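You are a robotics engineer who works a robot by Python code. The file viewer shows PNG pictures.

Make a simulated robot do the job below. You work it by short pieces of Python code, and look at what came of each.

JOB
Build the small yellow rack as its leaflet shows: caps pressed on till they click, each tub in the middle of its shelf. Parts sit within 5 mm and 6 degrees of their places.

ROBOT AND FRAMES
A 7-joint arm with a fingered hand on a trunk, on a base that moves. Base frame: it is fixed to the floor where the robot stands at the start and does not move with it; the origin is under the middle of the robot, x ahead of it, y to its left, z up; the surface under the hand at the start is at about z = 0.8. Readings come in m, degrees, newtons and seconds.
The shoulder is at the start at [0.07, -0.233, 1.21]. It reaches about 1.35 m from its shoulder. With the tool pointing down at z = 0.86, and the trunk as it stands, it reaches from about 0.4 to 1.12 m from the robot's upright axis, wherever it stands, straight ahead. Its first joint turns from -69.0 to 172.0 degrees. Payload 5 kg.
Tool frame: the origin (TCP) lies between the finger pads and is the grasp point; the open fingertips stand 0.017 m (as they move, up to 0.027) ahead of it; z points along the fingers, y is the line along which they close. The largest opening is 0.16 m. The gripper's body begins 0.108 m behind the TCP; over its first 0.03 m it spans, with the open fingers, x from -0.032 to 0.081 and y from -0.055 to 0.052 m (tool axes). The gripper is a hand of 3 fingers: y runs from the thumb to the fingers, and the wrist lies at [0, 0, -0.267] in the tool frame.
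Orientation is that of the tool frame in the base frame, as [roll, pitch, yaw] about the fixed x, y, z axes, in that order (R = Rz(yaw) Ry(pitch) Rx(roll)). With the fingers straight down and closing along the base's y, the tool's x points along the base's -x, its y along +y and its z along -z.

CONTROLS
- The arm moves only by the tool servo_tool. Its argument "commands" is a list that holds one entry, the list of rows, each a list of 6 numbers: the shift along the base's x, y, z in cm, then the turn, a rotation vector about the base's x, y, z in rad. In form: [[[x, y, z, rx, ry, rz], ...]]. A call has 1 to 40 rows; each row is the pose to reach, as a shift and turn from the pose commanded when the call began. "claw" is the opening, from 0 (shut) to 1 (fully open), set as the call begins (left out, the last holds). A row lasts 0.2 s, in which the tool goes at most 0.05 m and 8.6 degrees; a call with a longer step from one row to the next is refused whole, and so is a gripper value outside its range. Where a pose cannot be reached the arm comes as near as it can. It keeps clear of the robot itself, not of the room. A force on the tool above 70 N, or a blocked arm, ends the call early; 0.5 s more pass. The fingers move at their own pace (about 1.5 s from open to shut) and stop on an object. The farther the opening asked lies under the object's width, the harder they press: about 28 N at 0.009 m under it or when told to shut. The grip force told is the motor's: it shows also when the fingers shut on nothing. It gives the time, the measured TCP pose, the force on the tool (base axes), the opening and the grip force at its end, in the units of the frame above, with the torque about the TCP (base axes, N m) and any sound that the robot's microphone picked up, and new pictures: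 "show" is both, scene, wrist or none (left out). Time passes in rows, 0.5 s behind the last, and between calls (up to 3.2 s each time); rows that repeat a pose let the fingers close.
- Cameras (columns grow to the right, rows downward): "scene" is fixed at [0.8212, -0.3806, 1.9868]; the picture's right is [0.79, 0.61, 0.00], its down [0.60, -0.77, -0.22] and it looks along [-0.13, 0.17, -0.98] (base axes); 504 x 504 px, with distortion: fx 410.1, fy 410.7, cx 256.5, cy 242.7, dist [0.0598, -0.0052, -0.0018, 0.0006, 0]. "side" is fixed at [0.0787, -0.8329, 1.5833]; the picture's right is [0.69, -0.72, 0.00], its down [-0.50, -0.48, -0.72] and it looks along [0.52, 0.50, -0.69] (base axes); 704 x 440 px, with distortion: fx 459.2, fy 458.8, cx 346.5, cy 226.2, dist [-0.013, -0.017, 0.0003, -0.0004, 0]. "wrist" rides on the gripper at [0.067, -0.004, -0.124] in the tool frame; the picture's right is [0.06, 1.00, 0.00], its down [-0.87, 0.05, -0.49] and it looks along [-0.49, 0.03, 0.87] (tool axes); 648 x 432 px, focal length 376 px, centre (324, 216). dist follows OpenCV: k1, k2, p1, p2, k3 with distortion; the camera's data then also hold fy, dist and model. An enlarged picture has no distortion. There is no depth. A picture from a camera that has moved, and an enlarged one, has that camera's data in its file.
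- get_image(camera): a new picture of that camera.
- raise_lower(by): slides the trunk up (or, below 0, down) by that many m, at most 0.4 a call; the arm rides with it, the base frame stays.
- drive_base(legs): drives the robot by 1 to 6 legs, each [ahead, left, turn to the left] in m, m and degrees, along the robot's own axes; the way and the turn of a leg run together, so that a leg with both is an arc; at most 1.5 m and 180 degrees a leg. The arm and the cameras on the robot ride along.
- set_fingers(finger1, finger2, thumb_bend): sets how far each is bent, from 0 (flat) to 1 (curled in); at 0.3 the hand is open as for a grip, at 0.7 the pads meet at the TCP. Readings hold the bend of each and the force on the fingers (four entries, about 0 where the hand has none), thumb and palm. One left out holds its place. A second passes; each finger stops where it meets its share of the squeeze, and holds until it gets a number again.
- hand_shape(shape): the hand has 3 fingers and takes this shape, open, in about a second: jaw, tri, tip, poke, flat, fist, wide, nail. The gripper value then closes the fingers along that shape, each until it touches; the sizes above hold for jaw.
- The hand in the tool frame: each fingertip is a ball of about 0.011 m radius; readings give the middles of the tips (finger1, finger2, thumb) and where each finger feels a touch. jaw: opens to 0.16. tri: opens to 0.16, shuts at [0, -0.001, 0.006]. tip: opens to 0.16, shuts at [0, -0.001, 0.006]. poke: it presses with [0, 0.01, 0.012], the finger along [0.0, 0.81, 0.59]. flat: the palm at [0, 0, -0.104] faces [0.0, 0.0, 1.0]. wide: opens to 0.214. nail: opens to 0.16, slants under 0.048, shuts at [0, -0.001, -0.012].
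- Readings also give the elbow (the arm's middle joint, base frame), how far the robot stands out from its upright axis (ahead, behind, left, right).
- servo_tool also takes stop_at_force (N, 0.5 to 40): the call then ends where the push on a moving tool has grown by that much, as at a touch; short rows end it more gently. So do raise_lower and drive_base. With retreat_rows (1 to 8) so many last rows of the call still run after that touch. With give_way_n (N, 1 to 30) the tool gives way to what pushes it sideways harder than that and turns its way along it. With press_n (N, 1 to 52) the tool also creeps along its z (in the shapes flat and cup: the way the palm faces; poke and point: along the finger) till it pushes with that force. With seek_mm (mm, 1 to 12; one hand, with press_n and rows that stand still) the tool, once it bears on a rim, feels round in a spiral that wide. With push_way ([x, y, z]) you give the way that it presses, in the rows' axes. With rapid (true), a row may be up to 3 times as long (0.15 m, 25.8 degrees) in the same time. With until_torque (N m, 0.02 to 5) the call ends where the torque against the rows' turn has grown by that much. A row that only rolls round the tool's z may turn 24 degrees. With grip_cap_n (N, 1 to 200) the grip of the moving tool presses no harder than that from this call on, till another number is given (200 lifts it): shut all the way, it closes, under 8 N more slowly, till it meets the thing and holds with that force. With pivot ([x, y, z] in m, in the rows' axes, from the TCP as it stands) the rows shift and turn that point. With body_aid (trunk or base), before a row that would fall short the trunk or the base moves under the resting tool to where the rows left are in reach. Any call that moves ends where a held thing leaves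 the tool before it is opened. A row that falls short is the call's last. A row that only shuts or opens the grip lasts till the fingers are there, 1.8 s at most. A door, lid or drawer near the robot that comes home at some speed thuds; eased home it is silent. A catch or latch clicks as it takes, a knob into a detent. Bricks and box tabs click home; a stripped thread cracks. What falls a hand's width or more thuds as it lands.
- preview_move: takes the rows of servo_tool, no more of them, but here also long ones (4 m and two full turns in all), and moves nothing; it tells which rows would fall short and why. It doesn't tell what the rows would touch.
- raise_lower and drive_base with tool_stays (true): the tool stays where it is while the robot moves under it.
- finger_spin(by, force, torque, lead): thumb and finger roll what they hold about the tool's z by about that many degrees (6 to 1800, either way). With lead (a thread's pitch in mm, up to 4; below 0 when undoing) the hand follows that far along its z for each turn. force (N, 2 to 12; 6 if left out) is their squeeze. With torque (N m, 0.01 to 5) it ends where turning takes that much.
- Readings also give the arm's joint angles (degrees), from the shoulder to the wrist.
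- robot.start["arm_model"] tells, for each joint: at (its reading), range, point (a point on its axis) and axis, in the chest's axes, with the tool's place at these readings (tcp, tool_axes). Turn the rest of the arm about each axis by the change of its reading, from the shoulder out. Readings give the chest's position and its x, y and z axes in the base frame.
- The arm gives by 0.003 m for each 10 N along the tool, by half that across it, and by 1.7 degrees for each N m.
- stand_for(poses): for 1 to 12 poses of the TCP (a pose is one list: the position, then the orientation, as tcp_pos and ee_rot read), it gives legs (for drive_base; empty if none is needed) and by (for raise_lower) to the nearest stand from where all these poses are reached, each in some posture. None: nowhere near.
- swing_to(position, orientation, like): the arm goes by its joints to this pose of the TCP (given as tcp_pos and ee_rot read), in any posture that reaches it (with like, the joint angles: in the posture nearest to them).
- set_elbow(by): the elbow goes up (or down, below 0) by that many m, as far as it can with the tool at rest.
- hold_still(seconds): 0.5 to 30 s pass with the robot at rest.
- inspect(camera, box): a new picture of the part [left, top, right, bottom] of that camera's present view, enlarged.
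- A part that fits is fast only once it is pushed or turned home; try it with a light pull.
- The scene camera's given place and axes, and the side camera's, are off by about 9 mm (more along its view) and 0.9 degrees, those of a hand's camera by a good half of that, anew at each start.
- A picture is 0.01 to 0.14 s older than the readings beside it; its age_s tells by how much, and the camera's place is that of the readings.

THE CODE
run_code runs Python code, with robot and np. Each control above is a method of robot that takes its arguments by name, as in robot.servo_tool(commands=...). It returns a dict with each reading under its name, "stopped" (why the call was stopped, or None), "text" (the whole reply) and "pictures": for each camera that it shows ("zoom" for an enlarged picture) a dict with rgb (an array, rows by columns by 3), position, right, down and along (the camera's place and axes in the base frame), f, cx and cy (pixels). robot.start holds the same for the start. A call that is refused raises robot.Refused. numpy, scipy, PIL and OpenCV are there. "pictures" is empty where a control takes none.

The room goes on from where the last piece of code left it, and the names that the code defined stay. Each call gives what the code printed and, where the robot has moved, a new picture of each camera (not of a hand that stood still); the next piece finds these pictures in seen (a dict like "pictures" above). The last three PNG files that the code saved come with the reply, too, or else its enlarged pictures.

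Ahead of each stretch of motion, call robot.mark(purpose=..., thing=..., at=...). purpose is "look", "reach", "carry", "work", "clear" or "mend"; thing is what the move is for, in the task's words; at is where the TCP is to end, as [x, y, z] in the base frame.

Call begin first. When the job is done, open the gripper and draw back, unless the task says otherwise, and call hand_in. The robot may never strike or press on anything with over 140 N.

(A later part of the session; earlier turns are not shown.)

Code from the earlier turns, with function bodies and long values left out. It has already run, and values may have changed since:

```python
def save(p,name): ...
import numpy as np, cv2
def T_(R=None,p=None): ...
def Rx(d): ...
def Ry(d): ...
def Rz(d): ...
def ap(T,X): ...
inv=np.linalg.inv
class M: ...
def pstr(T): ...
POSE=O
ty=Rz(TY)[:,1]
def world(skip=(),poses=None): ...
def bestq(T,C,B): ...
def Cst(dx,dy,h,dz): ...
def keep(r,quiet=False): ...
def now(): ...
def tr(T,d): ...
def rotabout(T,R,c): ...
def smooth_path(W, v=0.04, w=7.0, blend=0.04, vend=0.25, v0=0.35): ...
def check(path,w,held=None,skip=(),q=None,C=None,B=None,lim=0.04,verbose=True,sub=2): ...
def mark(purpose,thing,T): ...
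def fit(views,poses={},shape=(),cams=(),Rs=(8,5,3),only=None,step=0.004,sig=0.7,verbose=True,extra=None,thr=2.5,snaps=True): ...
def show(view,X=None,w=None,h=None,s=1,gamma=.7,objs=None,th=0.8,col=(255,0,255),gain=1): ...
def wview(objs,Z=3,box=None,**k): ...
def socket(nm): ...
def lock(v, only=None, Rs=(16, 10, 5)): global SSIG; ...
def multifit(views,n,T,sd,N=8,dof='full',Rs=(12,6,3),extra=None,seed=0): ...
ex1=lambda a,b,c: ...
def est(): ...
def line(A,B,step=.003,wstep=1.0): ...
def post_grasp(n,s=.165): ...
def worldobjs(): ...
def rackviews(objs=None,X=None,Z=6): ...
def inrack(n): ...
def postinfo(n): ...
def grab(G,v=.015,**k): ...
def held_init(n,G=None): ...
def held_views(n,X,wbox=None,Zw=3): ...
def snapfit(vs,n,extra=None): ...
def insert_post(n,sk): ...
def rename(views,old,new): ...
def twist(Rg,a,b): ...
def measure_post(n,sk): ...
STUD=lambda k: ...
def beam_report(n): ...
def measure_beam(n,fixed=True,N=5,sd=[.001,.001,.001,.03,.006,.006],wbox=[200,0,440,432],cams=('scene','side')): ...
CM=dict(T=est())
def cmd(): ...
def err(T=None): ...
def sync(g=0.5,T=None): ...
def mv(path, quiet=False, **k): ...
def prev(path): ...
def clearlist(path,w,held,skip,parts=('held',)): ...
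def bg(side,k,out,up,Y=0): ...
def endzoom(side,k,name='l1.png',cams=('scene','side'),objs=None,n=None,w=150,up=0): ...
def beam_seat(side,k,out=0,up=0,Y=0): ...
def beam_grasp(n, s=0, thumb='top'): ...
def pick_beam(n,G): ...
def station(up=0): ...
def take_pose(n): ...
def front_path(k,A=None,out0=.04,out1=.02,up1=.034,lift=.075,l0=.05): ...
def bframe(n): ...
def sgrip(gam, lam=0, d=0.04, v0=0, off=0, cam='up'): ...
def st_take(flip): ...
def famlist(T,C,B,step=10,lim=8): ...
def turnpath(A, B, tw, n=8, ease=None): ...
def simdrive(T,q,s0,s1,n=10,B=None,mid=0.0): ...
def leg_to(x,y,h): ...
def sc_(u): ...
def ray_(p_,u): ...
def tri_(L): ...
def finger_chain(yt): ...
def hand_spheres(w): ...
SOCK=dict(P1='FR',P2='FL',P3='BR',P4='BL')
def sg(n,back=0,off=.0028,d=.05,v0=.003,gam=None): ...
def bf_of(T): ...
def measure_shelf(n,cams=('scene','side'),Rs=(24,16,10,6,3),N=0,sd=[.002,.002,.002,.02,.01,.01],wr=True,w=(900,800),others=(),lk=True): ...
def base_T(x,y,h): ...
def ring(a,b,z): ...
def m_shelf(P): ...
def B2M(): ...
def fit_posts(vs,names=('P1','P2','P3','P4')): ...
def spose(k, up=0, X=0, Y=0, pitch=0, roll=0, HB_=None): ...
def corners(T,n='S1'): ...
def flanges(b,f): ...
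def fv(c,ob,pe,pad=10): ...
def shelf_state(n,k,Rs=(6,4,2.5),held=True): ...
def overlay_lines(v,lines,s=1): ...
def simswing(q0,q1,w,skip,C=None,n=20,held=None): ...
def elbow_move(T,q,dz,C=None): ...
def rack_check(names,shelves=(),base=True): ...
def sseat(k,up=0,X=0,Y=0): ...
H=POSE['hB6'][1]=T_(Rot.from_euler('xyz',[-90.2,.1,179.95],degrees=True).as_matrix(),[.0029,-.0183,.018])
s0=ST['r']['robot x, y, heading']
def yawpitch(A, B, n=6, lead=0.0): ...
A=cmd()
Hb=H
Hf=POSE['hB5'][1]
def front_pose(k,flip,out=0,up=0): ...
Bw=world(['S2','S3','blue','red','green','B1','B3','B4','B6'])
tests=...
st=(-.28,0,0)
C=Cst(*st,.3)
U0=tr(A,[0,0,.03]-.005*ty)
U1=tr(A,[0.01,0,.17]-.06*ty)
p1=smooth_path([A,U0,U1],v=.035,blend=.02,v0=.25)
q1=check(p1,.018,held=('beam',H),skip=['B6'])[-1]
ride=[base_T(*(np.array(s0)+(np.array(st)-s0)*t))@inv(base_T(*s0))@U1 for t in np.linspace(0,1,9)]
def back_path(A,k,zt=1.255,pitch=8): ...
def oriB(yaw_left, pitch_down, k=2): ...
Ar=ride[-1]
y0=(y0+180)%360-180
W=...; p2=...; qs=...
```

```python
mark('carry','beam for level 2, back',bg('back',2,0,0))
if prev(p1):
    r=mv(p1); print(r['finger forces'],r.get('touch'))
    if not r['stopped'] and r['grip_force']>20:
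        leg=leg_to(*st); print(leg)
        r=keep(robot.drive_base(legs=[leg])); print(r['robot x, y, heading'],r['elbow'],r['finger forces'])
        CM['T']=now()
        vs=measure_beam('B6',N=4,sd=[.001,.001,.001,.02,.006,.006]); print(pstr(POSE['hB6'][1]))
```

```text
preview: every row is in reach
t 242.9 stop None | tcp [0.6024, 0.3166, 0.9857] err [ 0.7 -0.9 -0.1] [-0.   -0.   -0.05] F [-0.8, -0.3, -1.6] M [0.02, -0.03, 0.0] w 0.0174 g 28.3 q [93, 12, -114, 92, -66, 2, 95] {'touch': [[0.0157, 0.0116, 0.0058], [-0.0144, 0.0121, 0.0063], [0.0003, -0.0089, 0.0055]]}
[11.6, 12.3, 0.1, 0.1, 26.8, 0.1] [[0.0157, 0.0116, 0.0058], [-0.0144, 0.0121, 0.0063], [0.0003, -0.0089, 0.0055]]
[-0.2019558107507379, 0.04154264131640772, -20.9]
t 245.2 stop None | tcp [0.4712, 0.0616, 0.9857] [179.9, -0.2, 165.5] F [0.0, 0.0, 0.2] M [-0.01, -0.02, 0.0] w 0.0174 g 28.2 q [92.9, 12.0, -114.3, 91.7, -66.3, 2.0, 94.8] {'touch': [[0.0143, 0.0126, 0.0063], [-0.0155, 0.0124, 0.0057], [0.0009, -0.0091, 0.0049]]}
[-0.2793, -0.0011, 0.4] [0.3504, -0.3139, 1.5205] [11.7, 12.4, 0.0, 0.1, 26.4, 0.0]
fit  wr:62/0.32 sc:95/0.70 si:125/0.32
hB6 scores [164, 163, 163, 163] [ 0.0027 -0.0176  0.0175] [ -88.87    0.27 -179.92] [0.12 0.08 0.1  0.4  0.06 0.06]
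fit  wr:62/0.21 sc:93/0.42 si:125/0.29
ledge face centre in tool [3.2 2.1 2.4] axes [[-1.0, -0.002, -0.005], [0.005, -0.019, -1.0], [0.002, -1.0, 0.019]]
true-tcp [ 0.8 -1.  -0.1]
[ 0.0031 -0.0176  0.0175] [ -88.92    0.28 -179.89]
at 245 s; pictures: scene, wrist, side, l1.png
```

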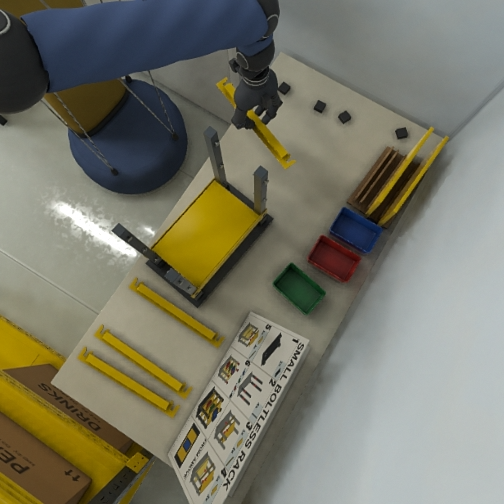

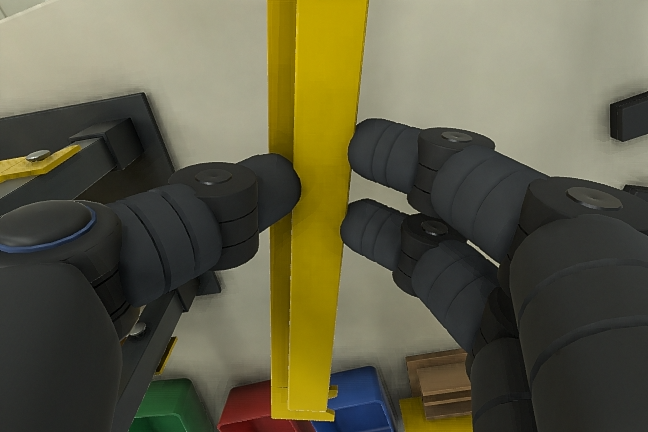

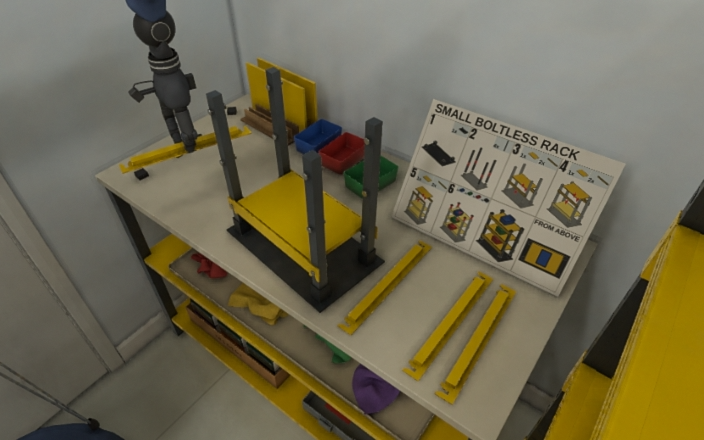

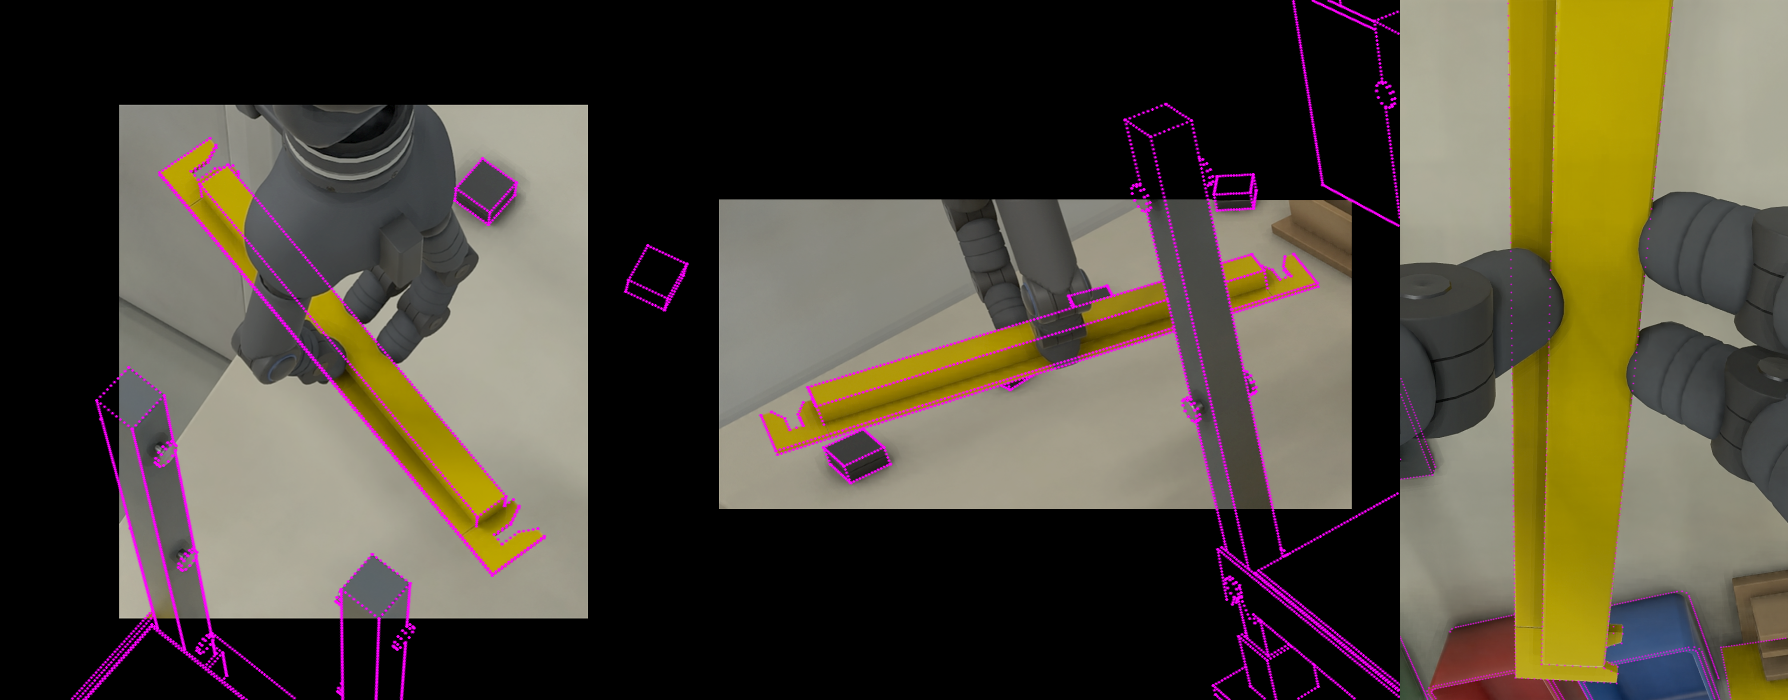

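```python
def post_off(n,Z):
    Ti=inv(POSE['base'][1])@POSE[n][1]; s=ap(inv(POSE['base'][1])@socket(SOCK[n]),[0,0,0]); return (ap(Ti,[0,0,Z-.0076])-s)[:2]
def beam_seat(side,k,out=0,up=0,Y=0):
    g=1 if side=='back' else -1; l,r_=('P4','P3') if g>0 else('P2','P1')
    ol,or_=post_off(l,STUD(k)),post_off(r_,STUD(k)); m=(ol+or_)/2; yaw=np.degrees((or_[0]-ol[0])/.28)
    R=Rz(yaw)@np.c_[[0,g,0],[-g,0,0],[0,0,1]]; return POSE['base'][1]@T_(R,[g*(.081+.00255+out)+m[0],Y+m[1],STUD(k)+.0175+up])
H=POSE['hB6'][1]
Ar=cmd(); y0=np.degrees(np.arctan2(Ar[1,0],Ar[0,0]))-np.degrees(np.arctan2(oriB(0,90)[1,0],oriB(0,90)[0,0])); y0=(y0+180)%360-180
wp=[([.52,.09,1.17],.66,90),([.60,-.02,1.265],.32,80),([.68,-.19,1.265],0,48),([.685,-.24,1.255],0,25)]
Wa=[Ar]+[T_(oriB(y0*f,pd),X) for X,f,pd in wp]
Wb=[Wa[-1],T_(oriB(0,5),[.675,-.247,1.20]),bg('back',2,.036,.085),bg('back',2,.018,.034)]
pa=smooth_path(Wa,v=.042,w=7.5,blend=.03,vend=.6); pb=smooth_path(Wb,v=.03,w=4,blend=.02,v0=.9)
p2=pa+pb
qs=check(p2,.018,held=('beam',H),skip=['B6']); print('max joint step',np.abs(np.diff(qs,axis=0)).max(0).round())
clearlist(p2,.018,('beam',H),['B6'],parts=('held','tip','finger','cam','palm','flange','wrist'))
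prev(p2)
```

```text
rows 32 ikbad [] margin 7 q7 -131.0 91.0 qend [  61.   42. -116.   98.   75.  -44. -131.] {'held': '9mm P3@31', 'cam': '34mm P1@30', 'wrist': '61mm P1@24', 'fore': '66mm P1@25'}
max joint step [ 6.  5.  5.  4. 18. 10. 12.]
0:finger/P2 91  1:finger/P2 96  2:finger/P2 103  3:finger/P2 113  4:finger/P2 131  5:held/P2 108  6:held/P2 65  7:held/P2 37  8:held/P2 48  9:held/P2 69  10:held/P4 82  11:tip/P4 77  12:tip/P4 71  13:tip/P4 71  14:tip/P4 74  15:tip/P4 82  16:held/P3 91  17:held/P3 89  18:held/P3 90  19:held/P3 91  20:held/P3 84  21:held/P3 78  22:held/P3 72  23:held/P3 65  24:held/P3 58  25:held/P3 45  26:held/P3s2 31  27:held/P3s2 25  28:held/P3 22  29:held/P3 16  30:held/P3 11  31:held/P3 8
preview: every row is in reach
at 245 s; pictures: scene, wrist, side
```

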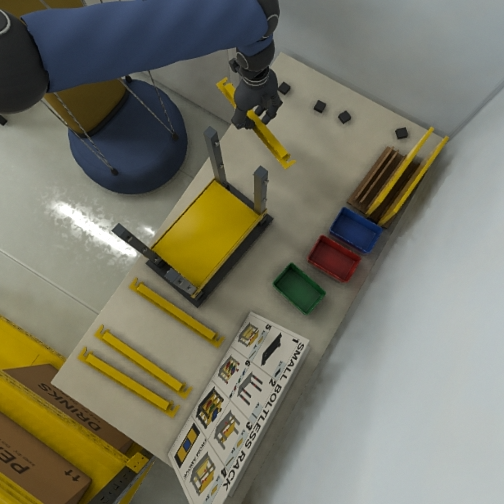

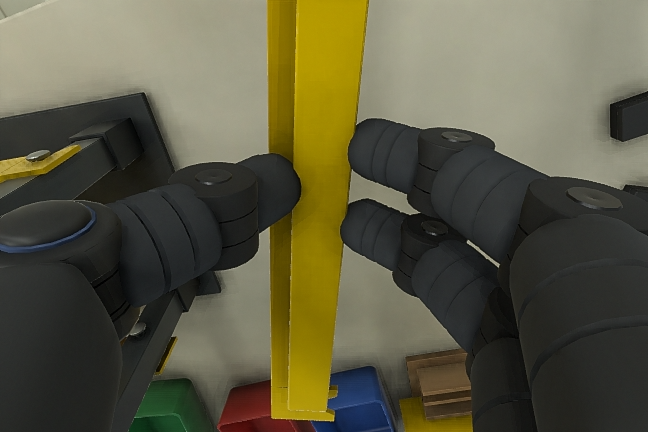

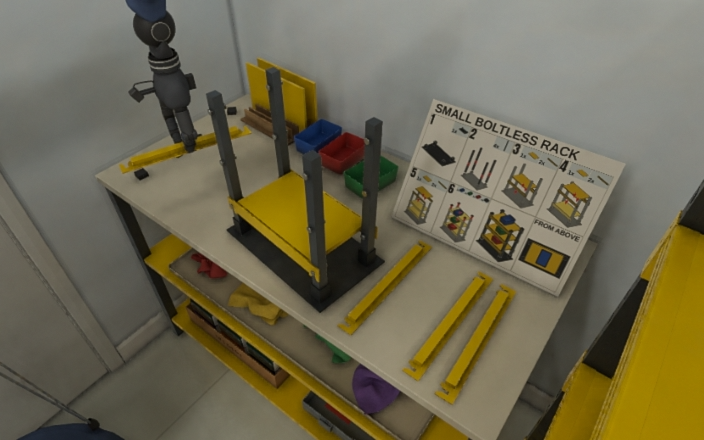

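```python
r=mv(p2+[p2[-1]]*2); print(r['finger forces'],r['elbow'])
def beam_state(n,side,k,Rs=(5,3,2.5),N=0,up=.03):
    nm='h'+n; Tw=now()@POSE[nm][1]; pe=ap(Tw,[[x,y,z] for x in(-.16,.16) for y,z in((0,0),(.03,-.07))]); ob=[a for a in worldobjs() if a!=n]+[nm]
    vs=[fv(c,ob,pe) for c in('scene','side')]; vw=wview(ob,Z=2); lock(vw,[a for a in ob if a!=nm]); vs.append(vw)
    if N: multifit(vs,nm,POSE[nm][1],[.001,.001,.001,.02,.005,.005],N=N)
    fit(vs,{nm:'full'},only=[nm],Rs=Rs)
    print('in hand',pstr(POSE[nm][1]),'est-cmd',((est()[:3,3]-cmd()[:3,3])*1000).round(1)); print('rel seat',pstr(inv(beam_seat(side,k))@est()@POSE[nm][1]))
    Tw=est()@POSE[nm][1]
    ims=[np.hstack([show(v,ap(Tw,[g*.14,0,-.028]),190,190,2.5,gamma=.6)[:470,:470] for g in(1,-1)]) for v in vs[:2]]
    save(np.hstack([np.vstack(ims),cv2.resize(show(vw),(1410,940),interpolation=cv2.INTER_AREA)[:,200:1200]]),'l1.png'); return vs
vs=beam_state('B6','back',2,N=3)
```

```text
t 253.0 stop None | tcp [0.6299, -0.2433, 1.0468] err [ 2.   0.1 -1.8] [ 0.    0.08 -0.04] F [0.1, 0.1, -1.4] M [-0.01, 0.02, 0.03] w 0.0173 g 28.3 q [63, 41, -119, 98, 77, -45, -131] {'mean force': [0.01, -0.09, -1.25], 'touch': [[0.015, 0.0123, 0.0061], [-0.0146, 0.0124, 0.0055], [0.0001, -0.0083, 0.004]]}
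[12.8, 12.8, 0.1, 0.1, 25.7, 0.1] [0.1836, -0.5773, 1.2895]
fit  wr:101/0.34
snap [ 0.798  -0.4968  2.0551] [0.0948 0.4234 0.1498]
fit  sc:143/0.35 si:112/0.76 wr:39/1.75
hB6 scores [187, 187, 186] [ 0.     -0.017   0.0173] [ -90.7     0.26 -179.82] [0.13 0.12 0.07 0.28 0.04 0.08]
fit  sc:147/0.33 si:112/0.58 wr:62/0.43
in hand [ 0.0006 -0.018   0.0186] [ -90.26    0.4  -179.9 ] est-cmd [ 2.2 -0.2 -1.2]
rel seat [ 0.0022 -0.0213  0.0332] [-1.24  0.01  0.04]
at 253 s; pictures: scene, wrist, side, l1.png
```

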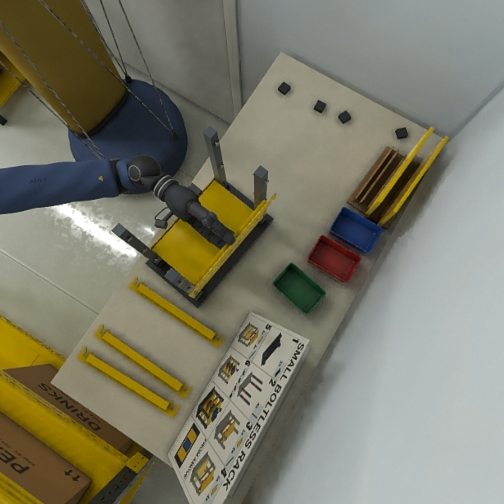

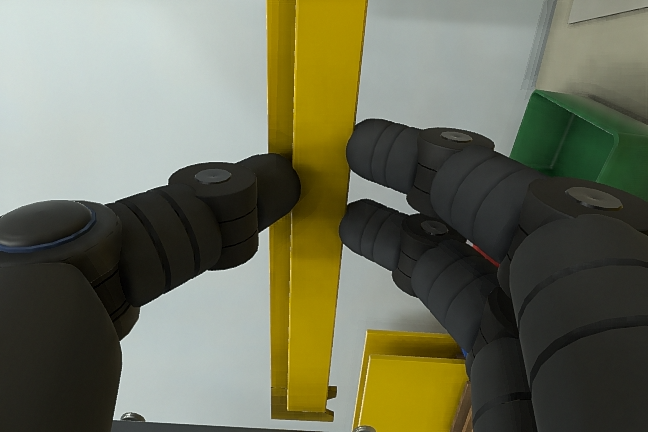

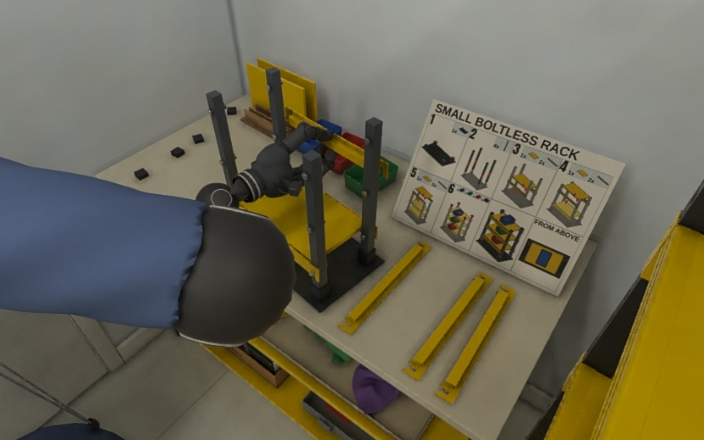

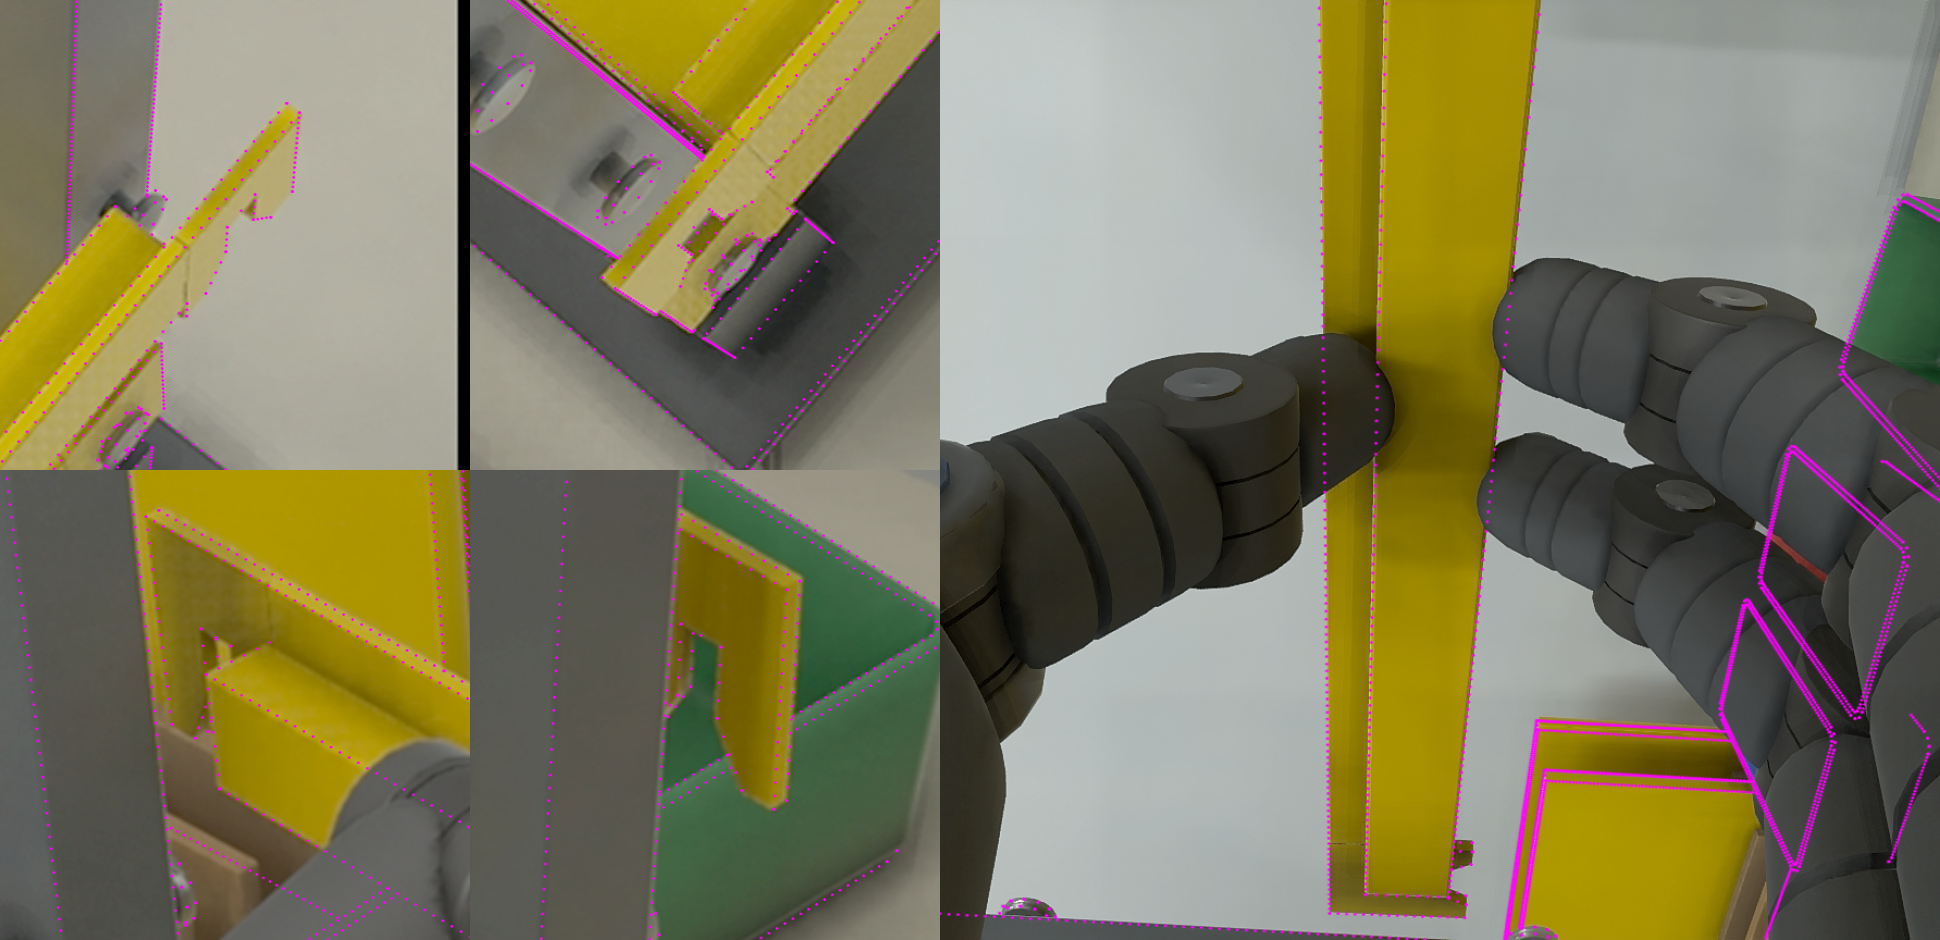

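```python
H=POSE['hB6'][1]
a_=bg('back',2,.013,.033); b_=bg('back',2,.004,.032); c_=bg('back',2,-.0003,.031)
p=line(cmd(),a_,.003)+line(a_,b_,.005)+line(b_,c_,.002)
r=mv(p+[p[-1]]*2,stop_at_force=3.5)
vs=beam_state('B6','back',2,Rs=(4,2.5))
fit_posts(vs[:2],('P3','P4'))
print('rel seat',pstr(inv(beam_seat('back',2))@est()@POSE['hB6'][1]))
```

```text
t 255.1 stop None | tcp [0.6087, -0.2458, 1.0461] err [ 0.6 -0.4  0.5] [-0.   -0.16  0.08] F [0.9, 0.2, -0.7] M [-0.04, 0.03, 0.04] w 0.0173 g 28.0 q [54, 45, -107, 102, 73, -41, -136] {'mean force': [-0.37, 0.03, -1.07], 'touch': [[0.0148, 0.0122, 0.0061], [-0.0144, 0.0118, 0.0065], [0.0002, -0.0081, 0.0041]]}
fit  wr:112/0.22
snap [-0.449  -0.9576  0.572 ] [ 0.1357 -0.155   0.0109]
fit  sc:143/0.28 si:86/0.82 wr:49/0.63
in hand [ 0.0012 -0.018   0.0183] [ -90.41    0.42 -179.78] est-cmd [ 1.1 -0.9  0.4]
rel seat [-0.0015 -0.0004  0.0315] [-0.34 -0.15  0.09]
fit  sc:208/0.48 si:141/0.63
P3 offset at Z= {110: [0.7, -0.0], 230: [1.6, -0.1], 367: [2.7, -0.2]}
P4 offset at Z= {110: [-0.1, 0.4], 230: [-0.0, 0.3], 367: [-0.0, 0.2]}
rel seat [-0.0013 -0.0004  0.031 ] [-0.33 -0.13  0.09]
at 255 s; pictures: scene, wrist, side, l1.png
```

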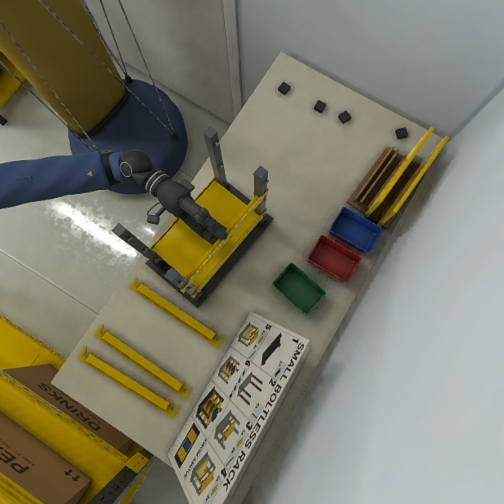

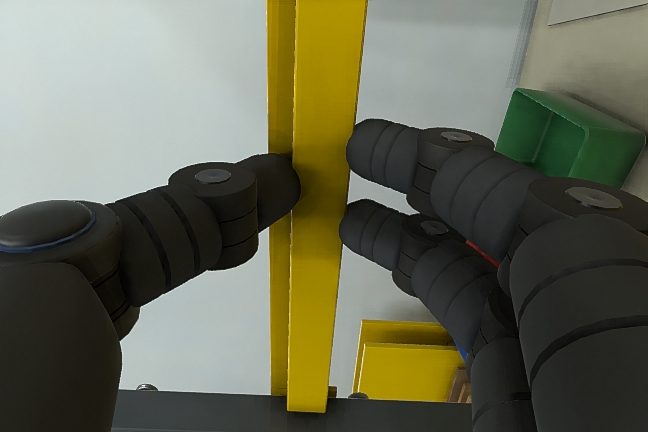

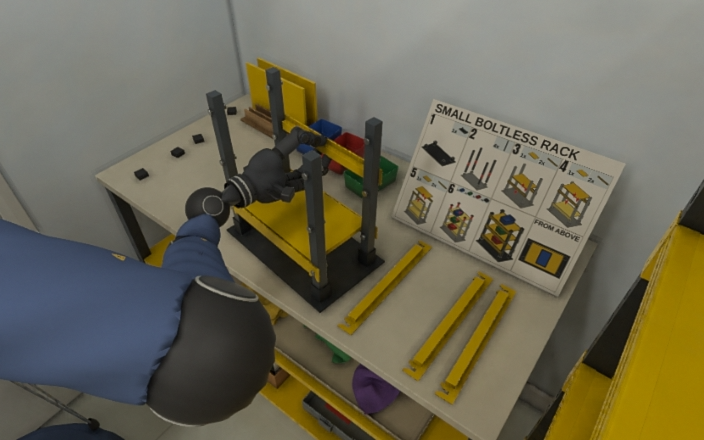

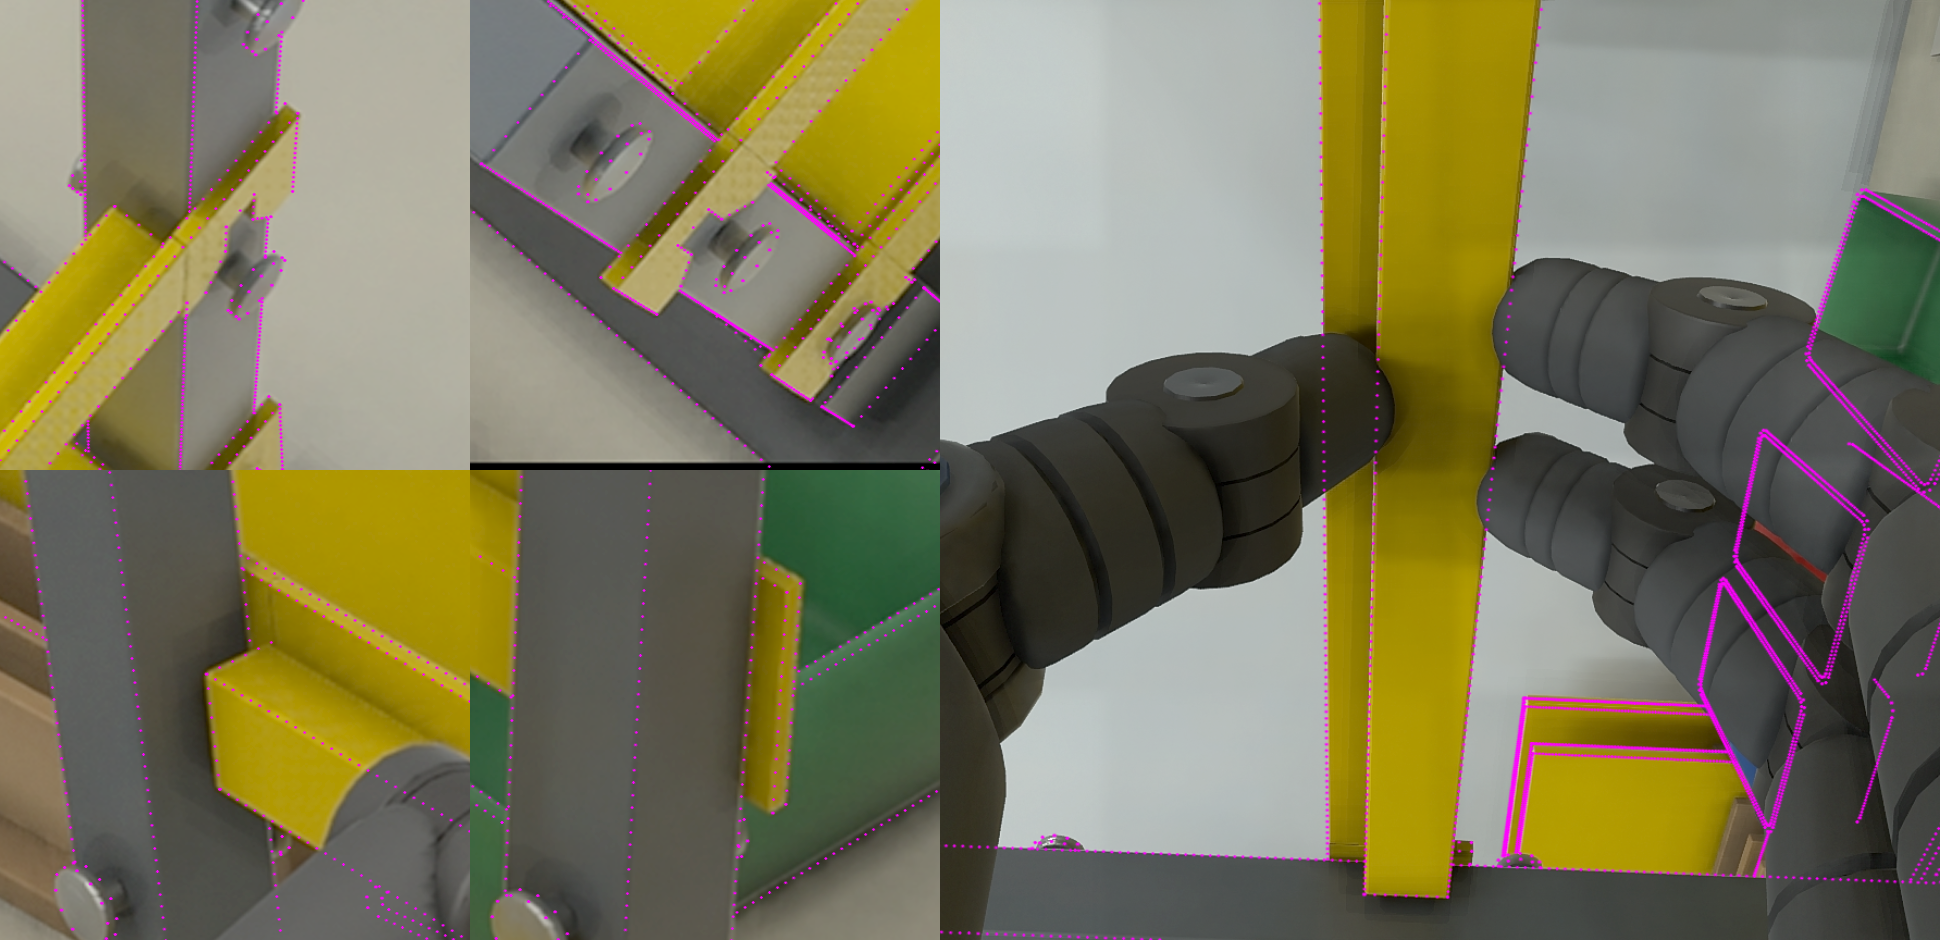

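```python
A=cmd(); Rb=POSE['base'][1][:3,:3]
a_=tr(A,Rb@[-.0003,.0011,-.008]); b_=tr(a_,[0,0,-.018]); c_=tr(b_,[0,0,-.0075])
p=line(A,a_,.004)+line(a_,b_,.005)+line(b_,c_,.002)
r=mv(p+[p[-1]],stop_at_force=5)
vs=beam_state('B6','back',2,Rs=(4,2.5))
```

```text
t 257.7 stop None | tcp [0.6069, -0.245, 1.0141] err [-0.9 -0.7  2. ] [ 0.19 -0.47  0.08] F [0.1, -0.2, 2.8] M [-0.03, -0.06, 0.0] w 0.0172 g 28.0 q [52, 43, -107, 98, 73, -40, -134] {'touch': [[0.0153, 0.0118, 0.005], [-0.0157, 0.0123, 0.0059], [0.0, -0.009, 0.0052]]}
fit  wr:112/0.28
snap [ 0.7876 -0.3069 -0.7093] [ 0.0217 -0.1328  0.0757]
fit  sc:136/0.27 si:84/0.75 wr:49/0.27
in hand [ 0.0003 -0.0183  0.0192] [-90.38   0.12 179.97] est-cmd [-0.4 -1.3  2. ]
rel seat [0.0001 0.0005 0.0001] [-0.63 -0.08 -0.21]
at 258 s; pictures: scene, wrist, side, l1.png
```

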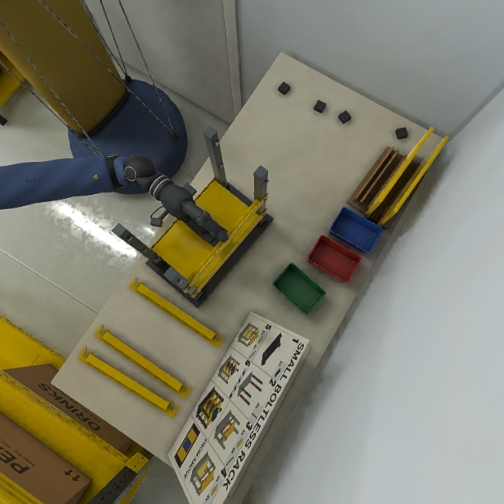

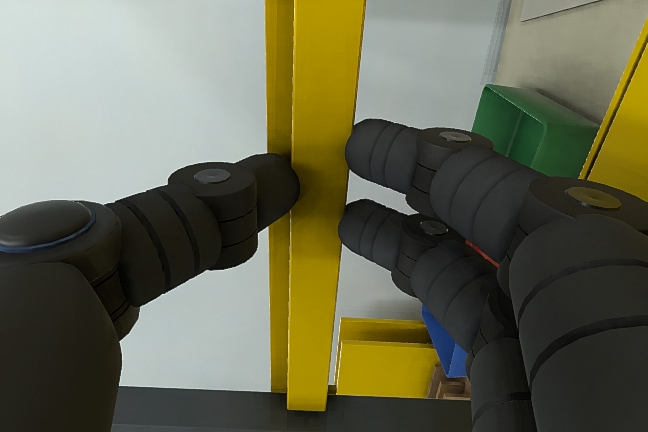

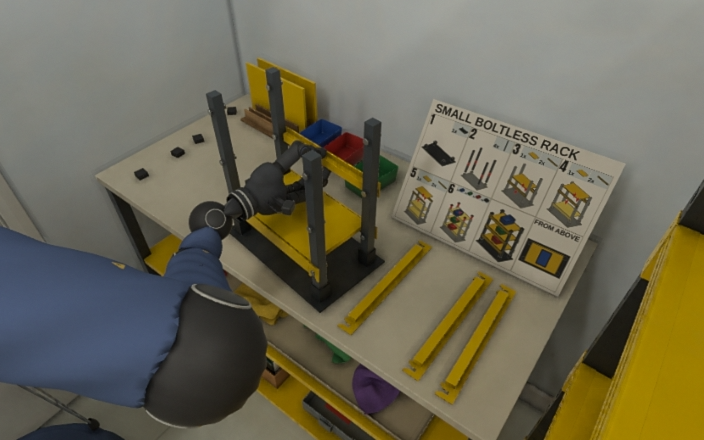

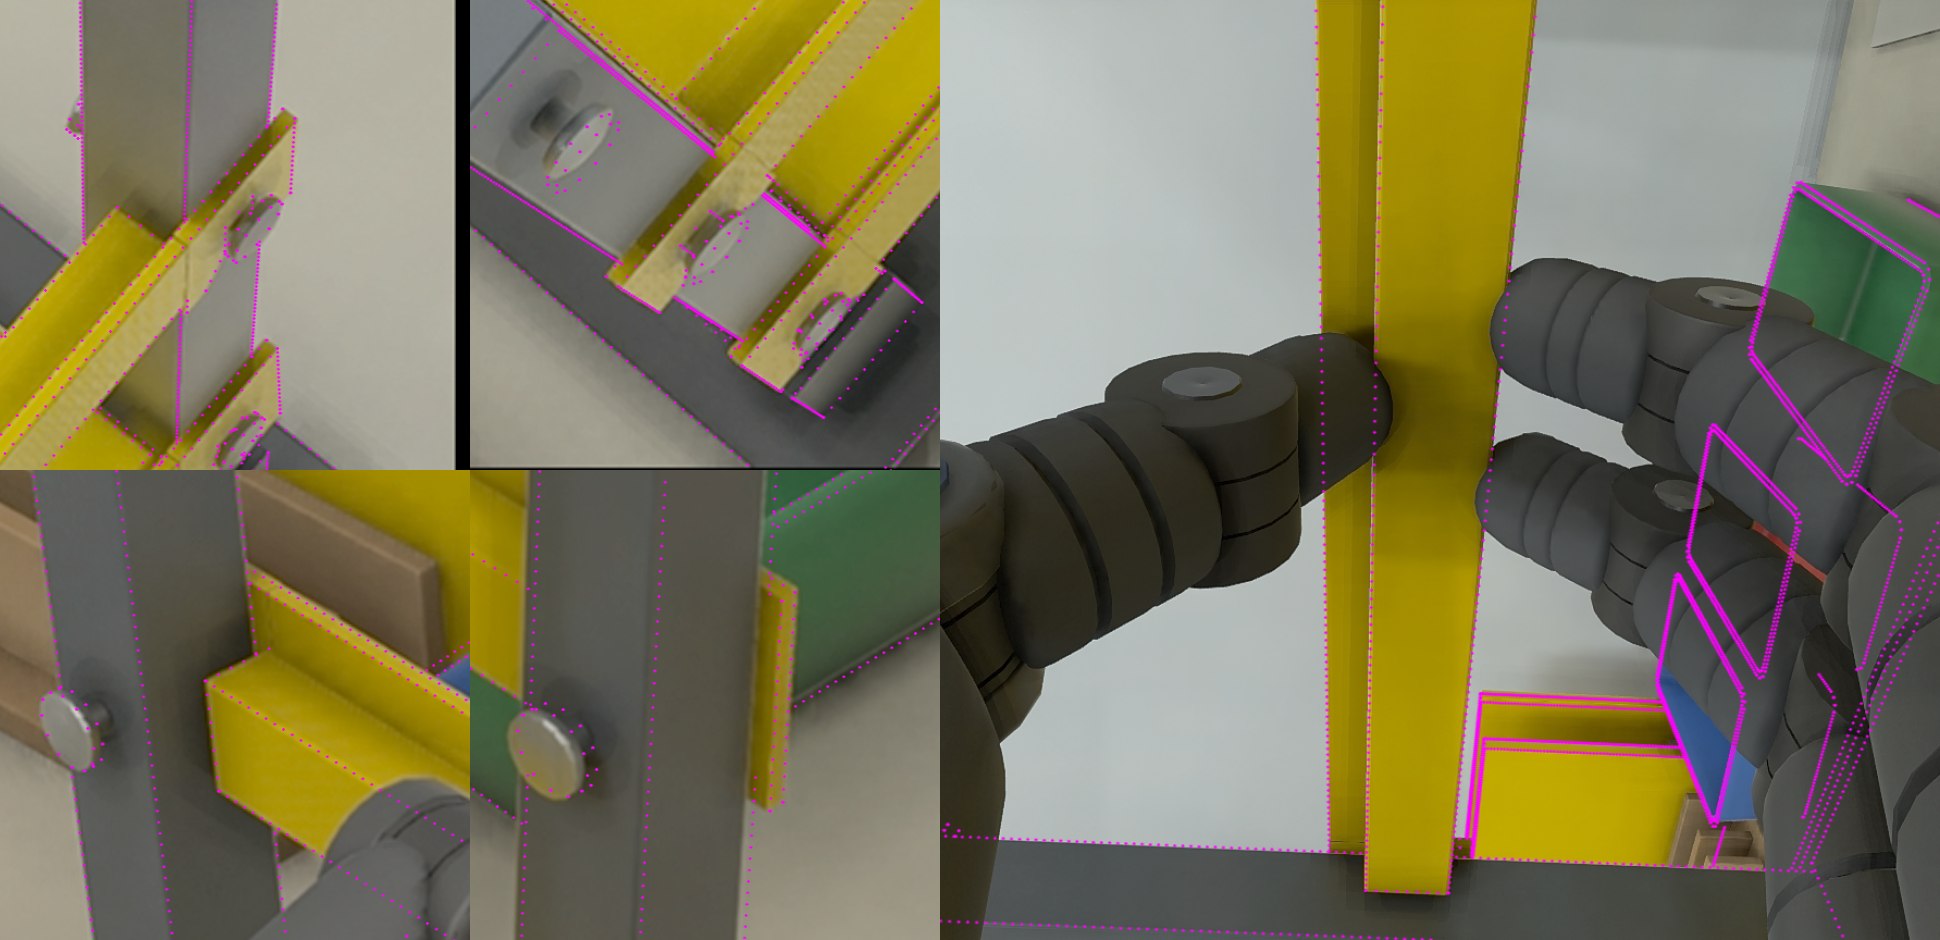

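```python
POSE['B6'][1]=beam_seat('back',2)@T_(Rx(-2.8),[0,0,0])
for s_ in(-.035,-.04,-.045,-.05):
    G1=beam_grasp('B1',s_); print(s_,pstr(G1),end=' '); clearlist([G1,tr(G1,[0,0,.02]),tr(G1,[0,0,.05])],.027,None,['B1'],parts=('finger','cam','palm','flange','wrist'))
G1=beam_grasp('B1',-.042)
def leave_back(k,G,hover=.05):
    A=cmd(); Rb=POSE['base'][1][:3,:3]
    y1=np.degrees(np.arctan2(G[1,0],G[0,0]))-np.degrees(np.arctan2(oriB(0,90)[1,0],oriB(0,90)[0,0])); y1=(y1+180)%360-180
    w1=tr(A,Rb@[-.035,.004,.004])
    pa=[A]+smooth_path([A,w1],v=.02,v0=.2,vend=.9)
    W=[w1,T_(oriB(0,10),[.57,-.24,max(1.15,A[2,3]+.06)]),T_(oriB(y1*.1,30),[.59,-.28,1.255]),T_(oriB(y1*.45,60),[.58,-.46,1.24]),T_(oriB(y1*.8,82),[.57,-.53,1.10]),T_(G[:3,:3],G[:3,3]+[0,-.035,.13]),tr(G,[0,-.004,hover])]
    return pa,smooth_path(W,v=.045,w=7,blend=.035,v0=.5)
pa,pb=leave_back(2,G1)
qs=check(pa+pb+[G1],.03,skip=['B1','B6']); print('max joint step',np.abs(np.diff(qs,axis=0)).max(0).round()); print(qs[::3].round())
clearlist(pa+pb,.03,None,['B1'],parts=('tip','finger','cam','palm','flange','wrist'))
prev(pa+pb)
```

```text
-0.035 [ 0.5616 -0.462   0.8184] [ 179.8     0.   -174.99] 0:finger/P3s0 12  1:finger/P3s0 10  2:finger/P3 14
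-0.04 [ 0.5566 -0.4625  0.8184] [ 179.8     0.   -174.99] 0:finger/base 16  1:finger/P3s0 14  2:finger/P3 19
-0.045 [ 0.5516 -0.4629  0.8184] [ 179.8     0.   -174.99] 0:finger/base 16  1:finger/P3s0 19  2:finger/P3s0 23
-0.05 [ 0.5466 -0.4633  0.8184] [ 179.8     0.   -174.99] 0:finger/base 16  1:finger/S1 23  2:finger/S1 25
rows 29 ikbad [15, 16, 17, 18, 19, 20, 21, 22, 23] margin 0 q7 -148.0 -80.0 qend [  25.    7.   17.   76.   -7. -102. -106.] {'finger': '16mm base@28', 'tip': '0mm table@28', 'palm': '27mm P3@28', 'wrist': '-2mm P1@28', 'cam': '33mm P1@0', 'flange': '35mm P3@28', 'fore': '-3mm P1@27'}
max joint step [20. 32. 52.  6. 68. 15. 30.]
[[  51.   43. -105.   98.   71.  -39. -134.]
 [  45.   44.  -99.  102.   73.  -37. -140.]
 [  51.   52.  -92.  118.   60.  -53. -141.]
 [  30.   30.  -15.  122.  -67.  -80.  -80.]
 [  33.   -5.   21.  116.  -63. -107. -123.]
 [  33.   16.    4.  110.   -8. -115. -144.]
 [  30.   19.    3.  101.    7. -115. -141.]
 [  31.   12.   16.   92.   -8. -115. -121.]
 [  29.    8.   19.   84.   -7. -114. -110.]
 [  26.    7.   18.   80.   -7. -107. -107.]]
0:tip/B6 1  1:tip/B6l 5  2:tip/B6l 11  3:tip/B6l 26  4:tip/B6l 24  5:tip/B6l 45  6:cam/P1 47  7:cam/P1 57  8:cam/P1 87  9:tip/P3 90  10:tip/P3 80  11:tip/P3 63  12:tip/P3 55  13:tip/P3 50  14:tip/P3 49  15:tip/P3 55  16:tip/P3 54  17:tip/P3 52  18:finger/P3 53  19:finger/P3 55  20:finger/P3 61  21:finger/P3 62  22:finger/P3 55  23:finger/P3 48  24:finger/P3 41  25:finger/P3 31  26:finger/P3 25  27:finger/P3 22
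preview: every row is in reach
at 258 s; pictures: scene, wrist, side
```

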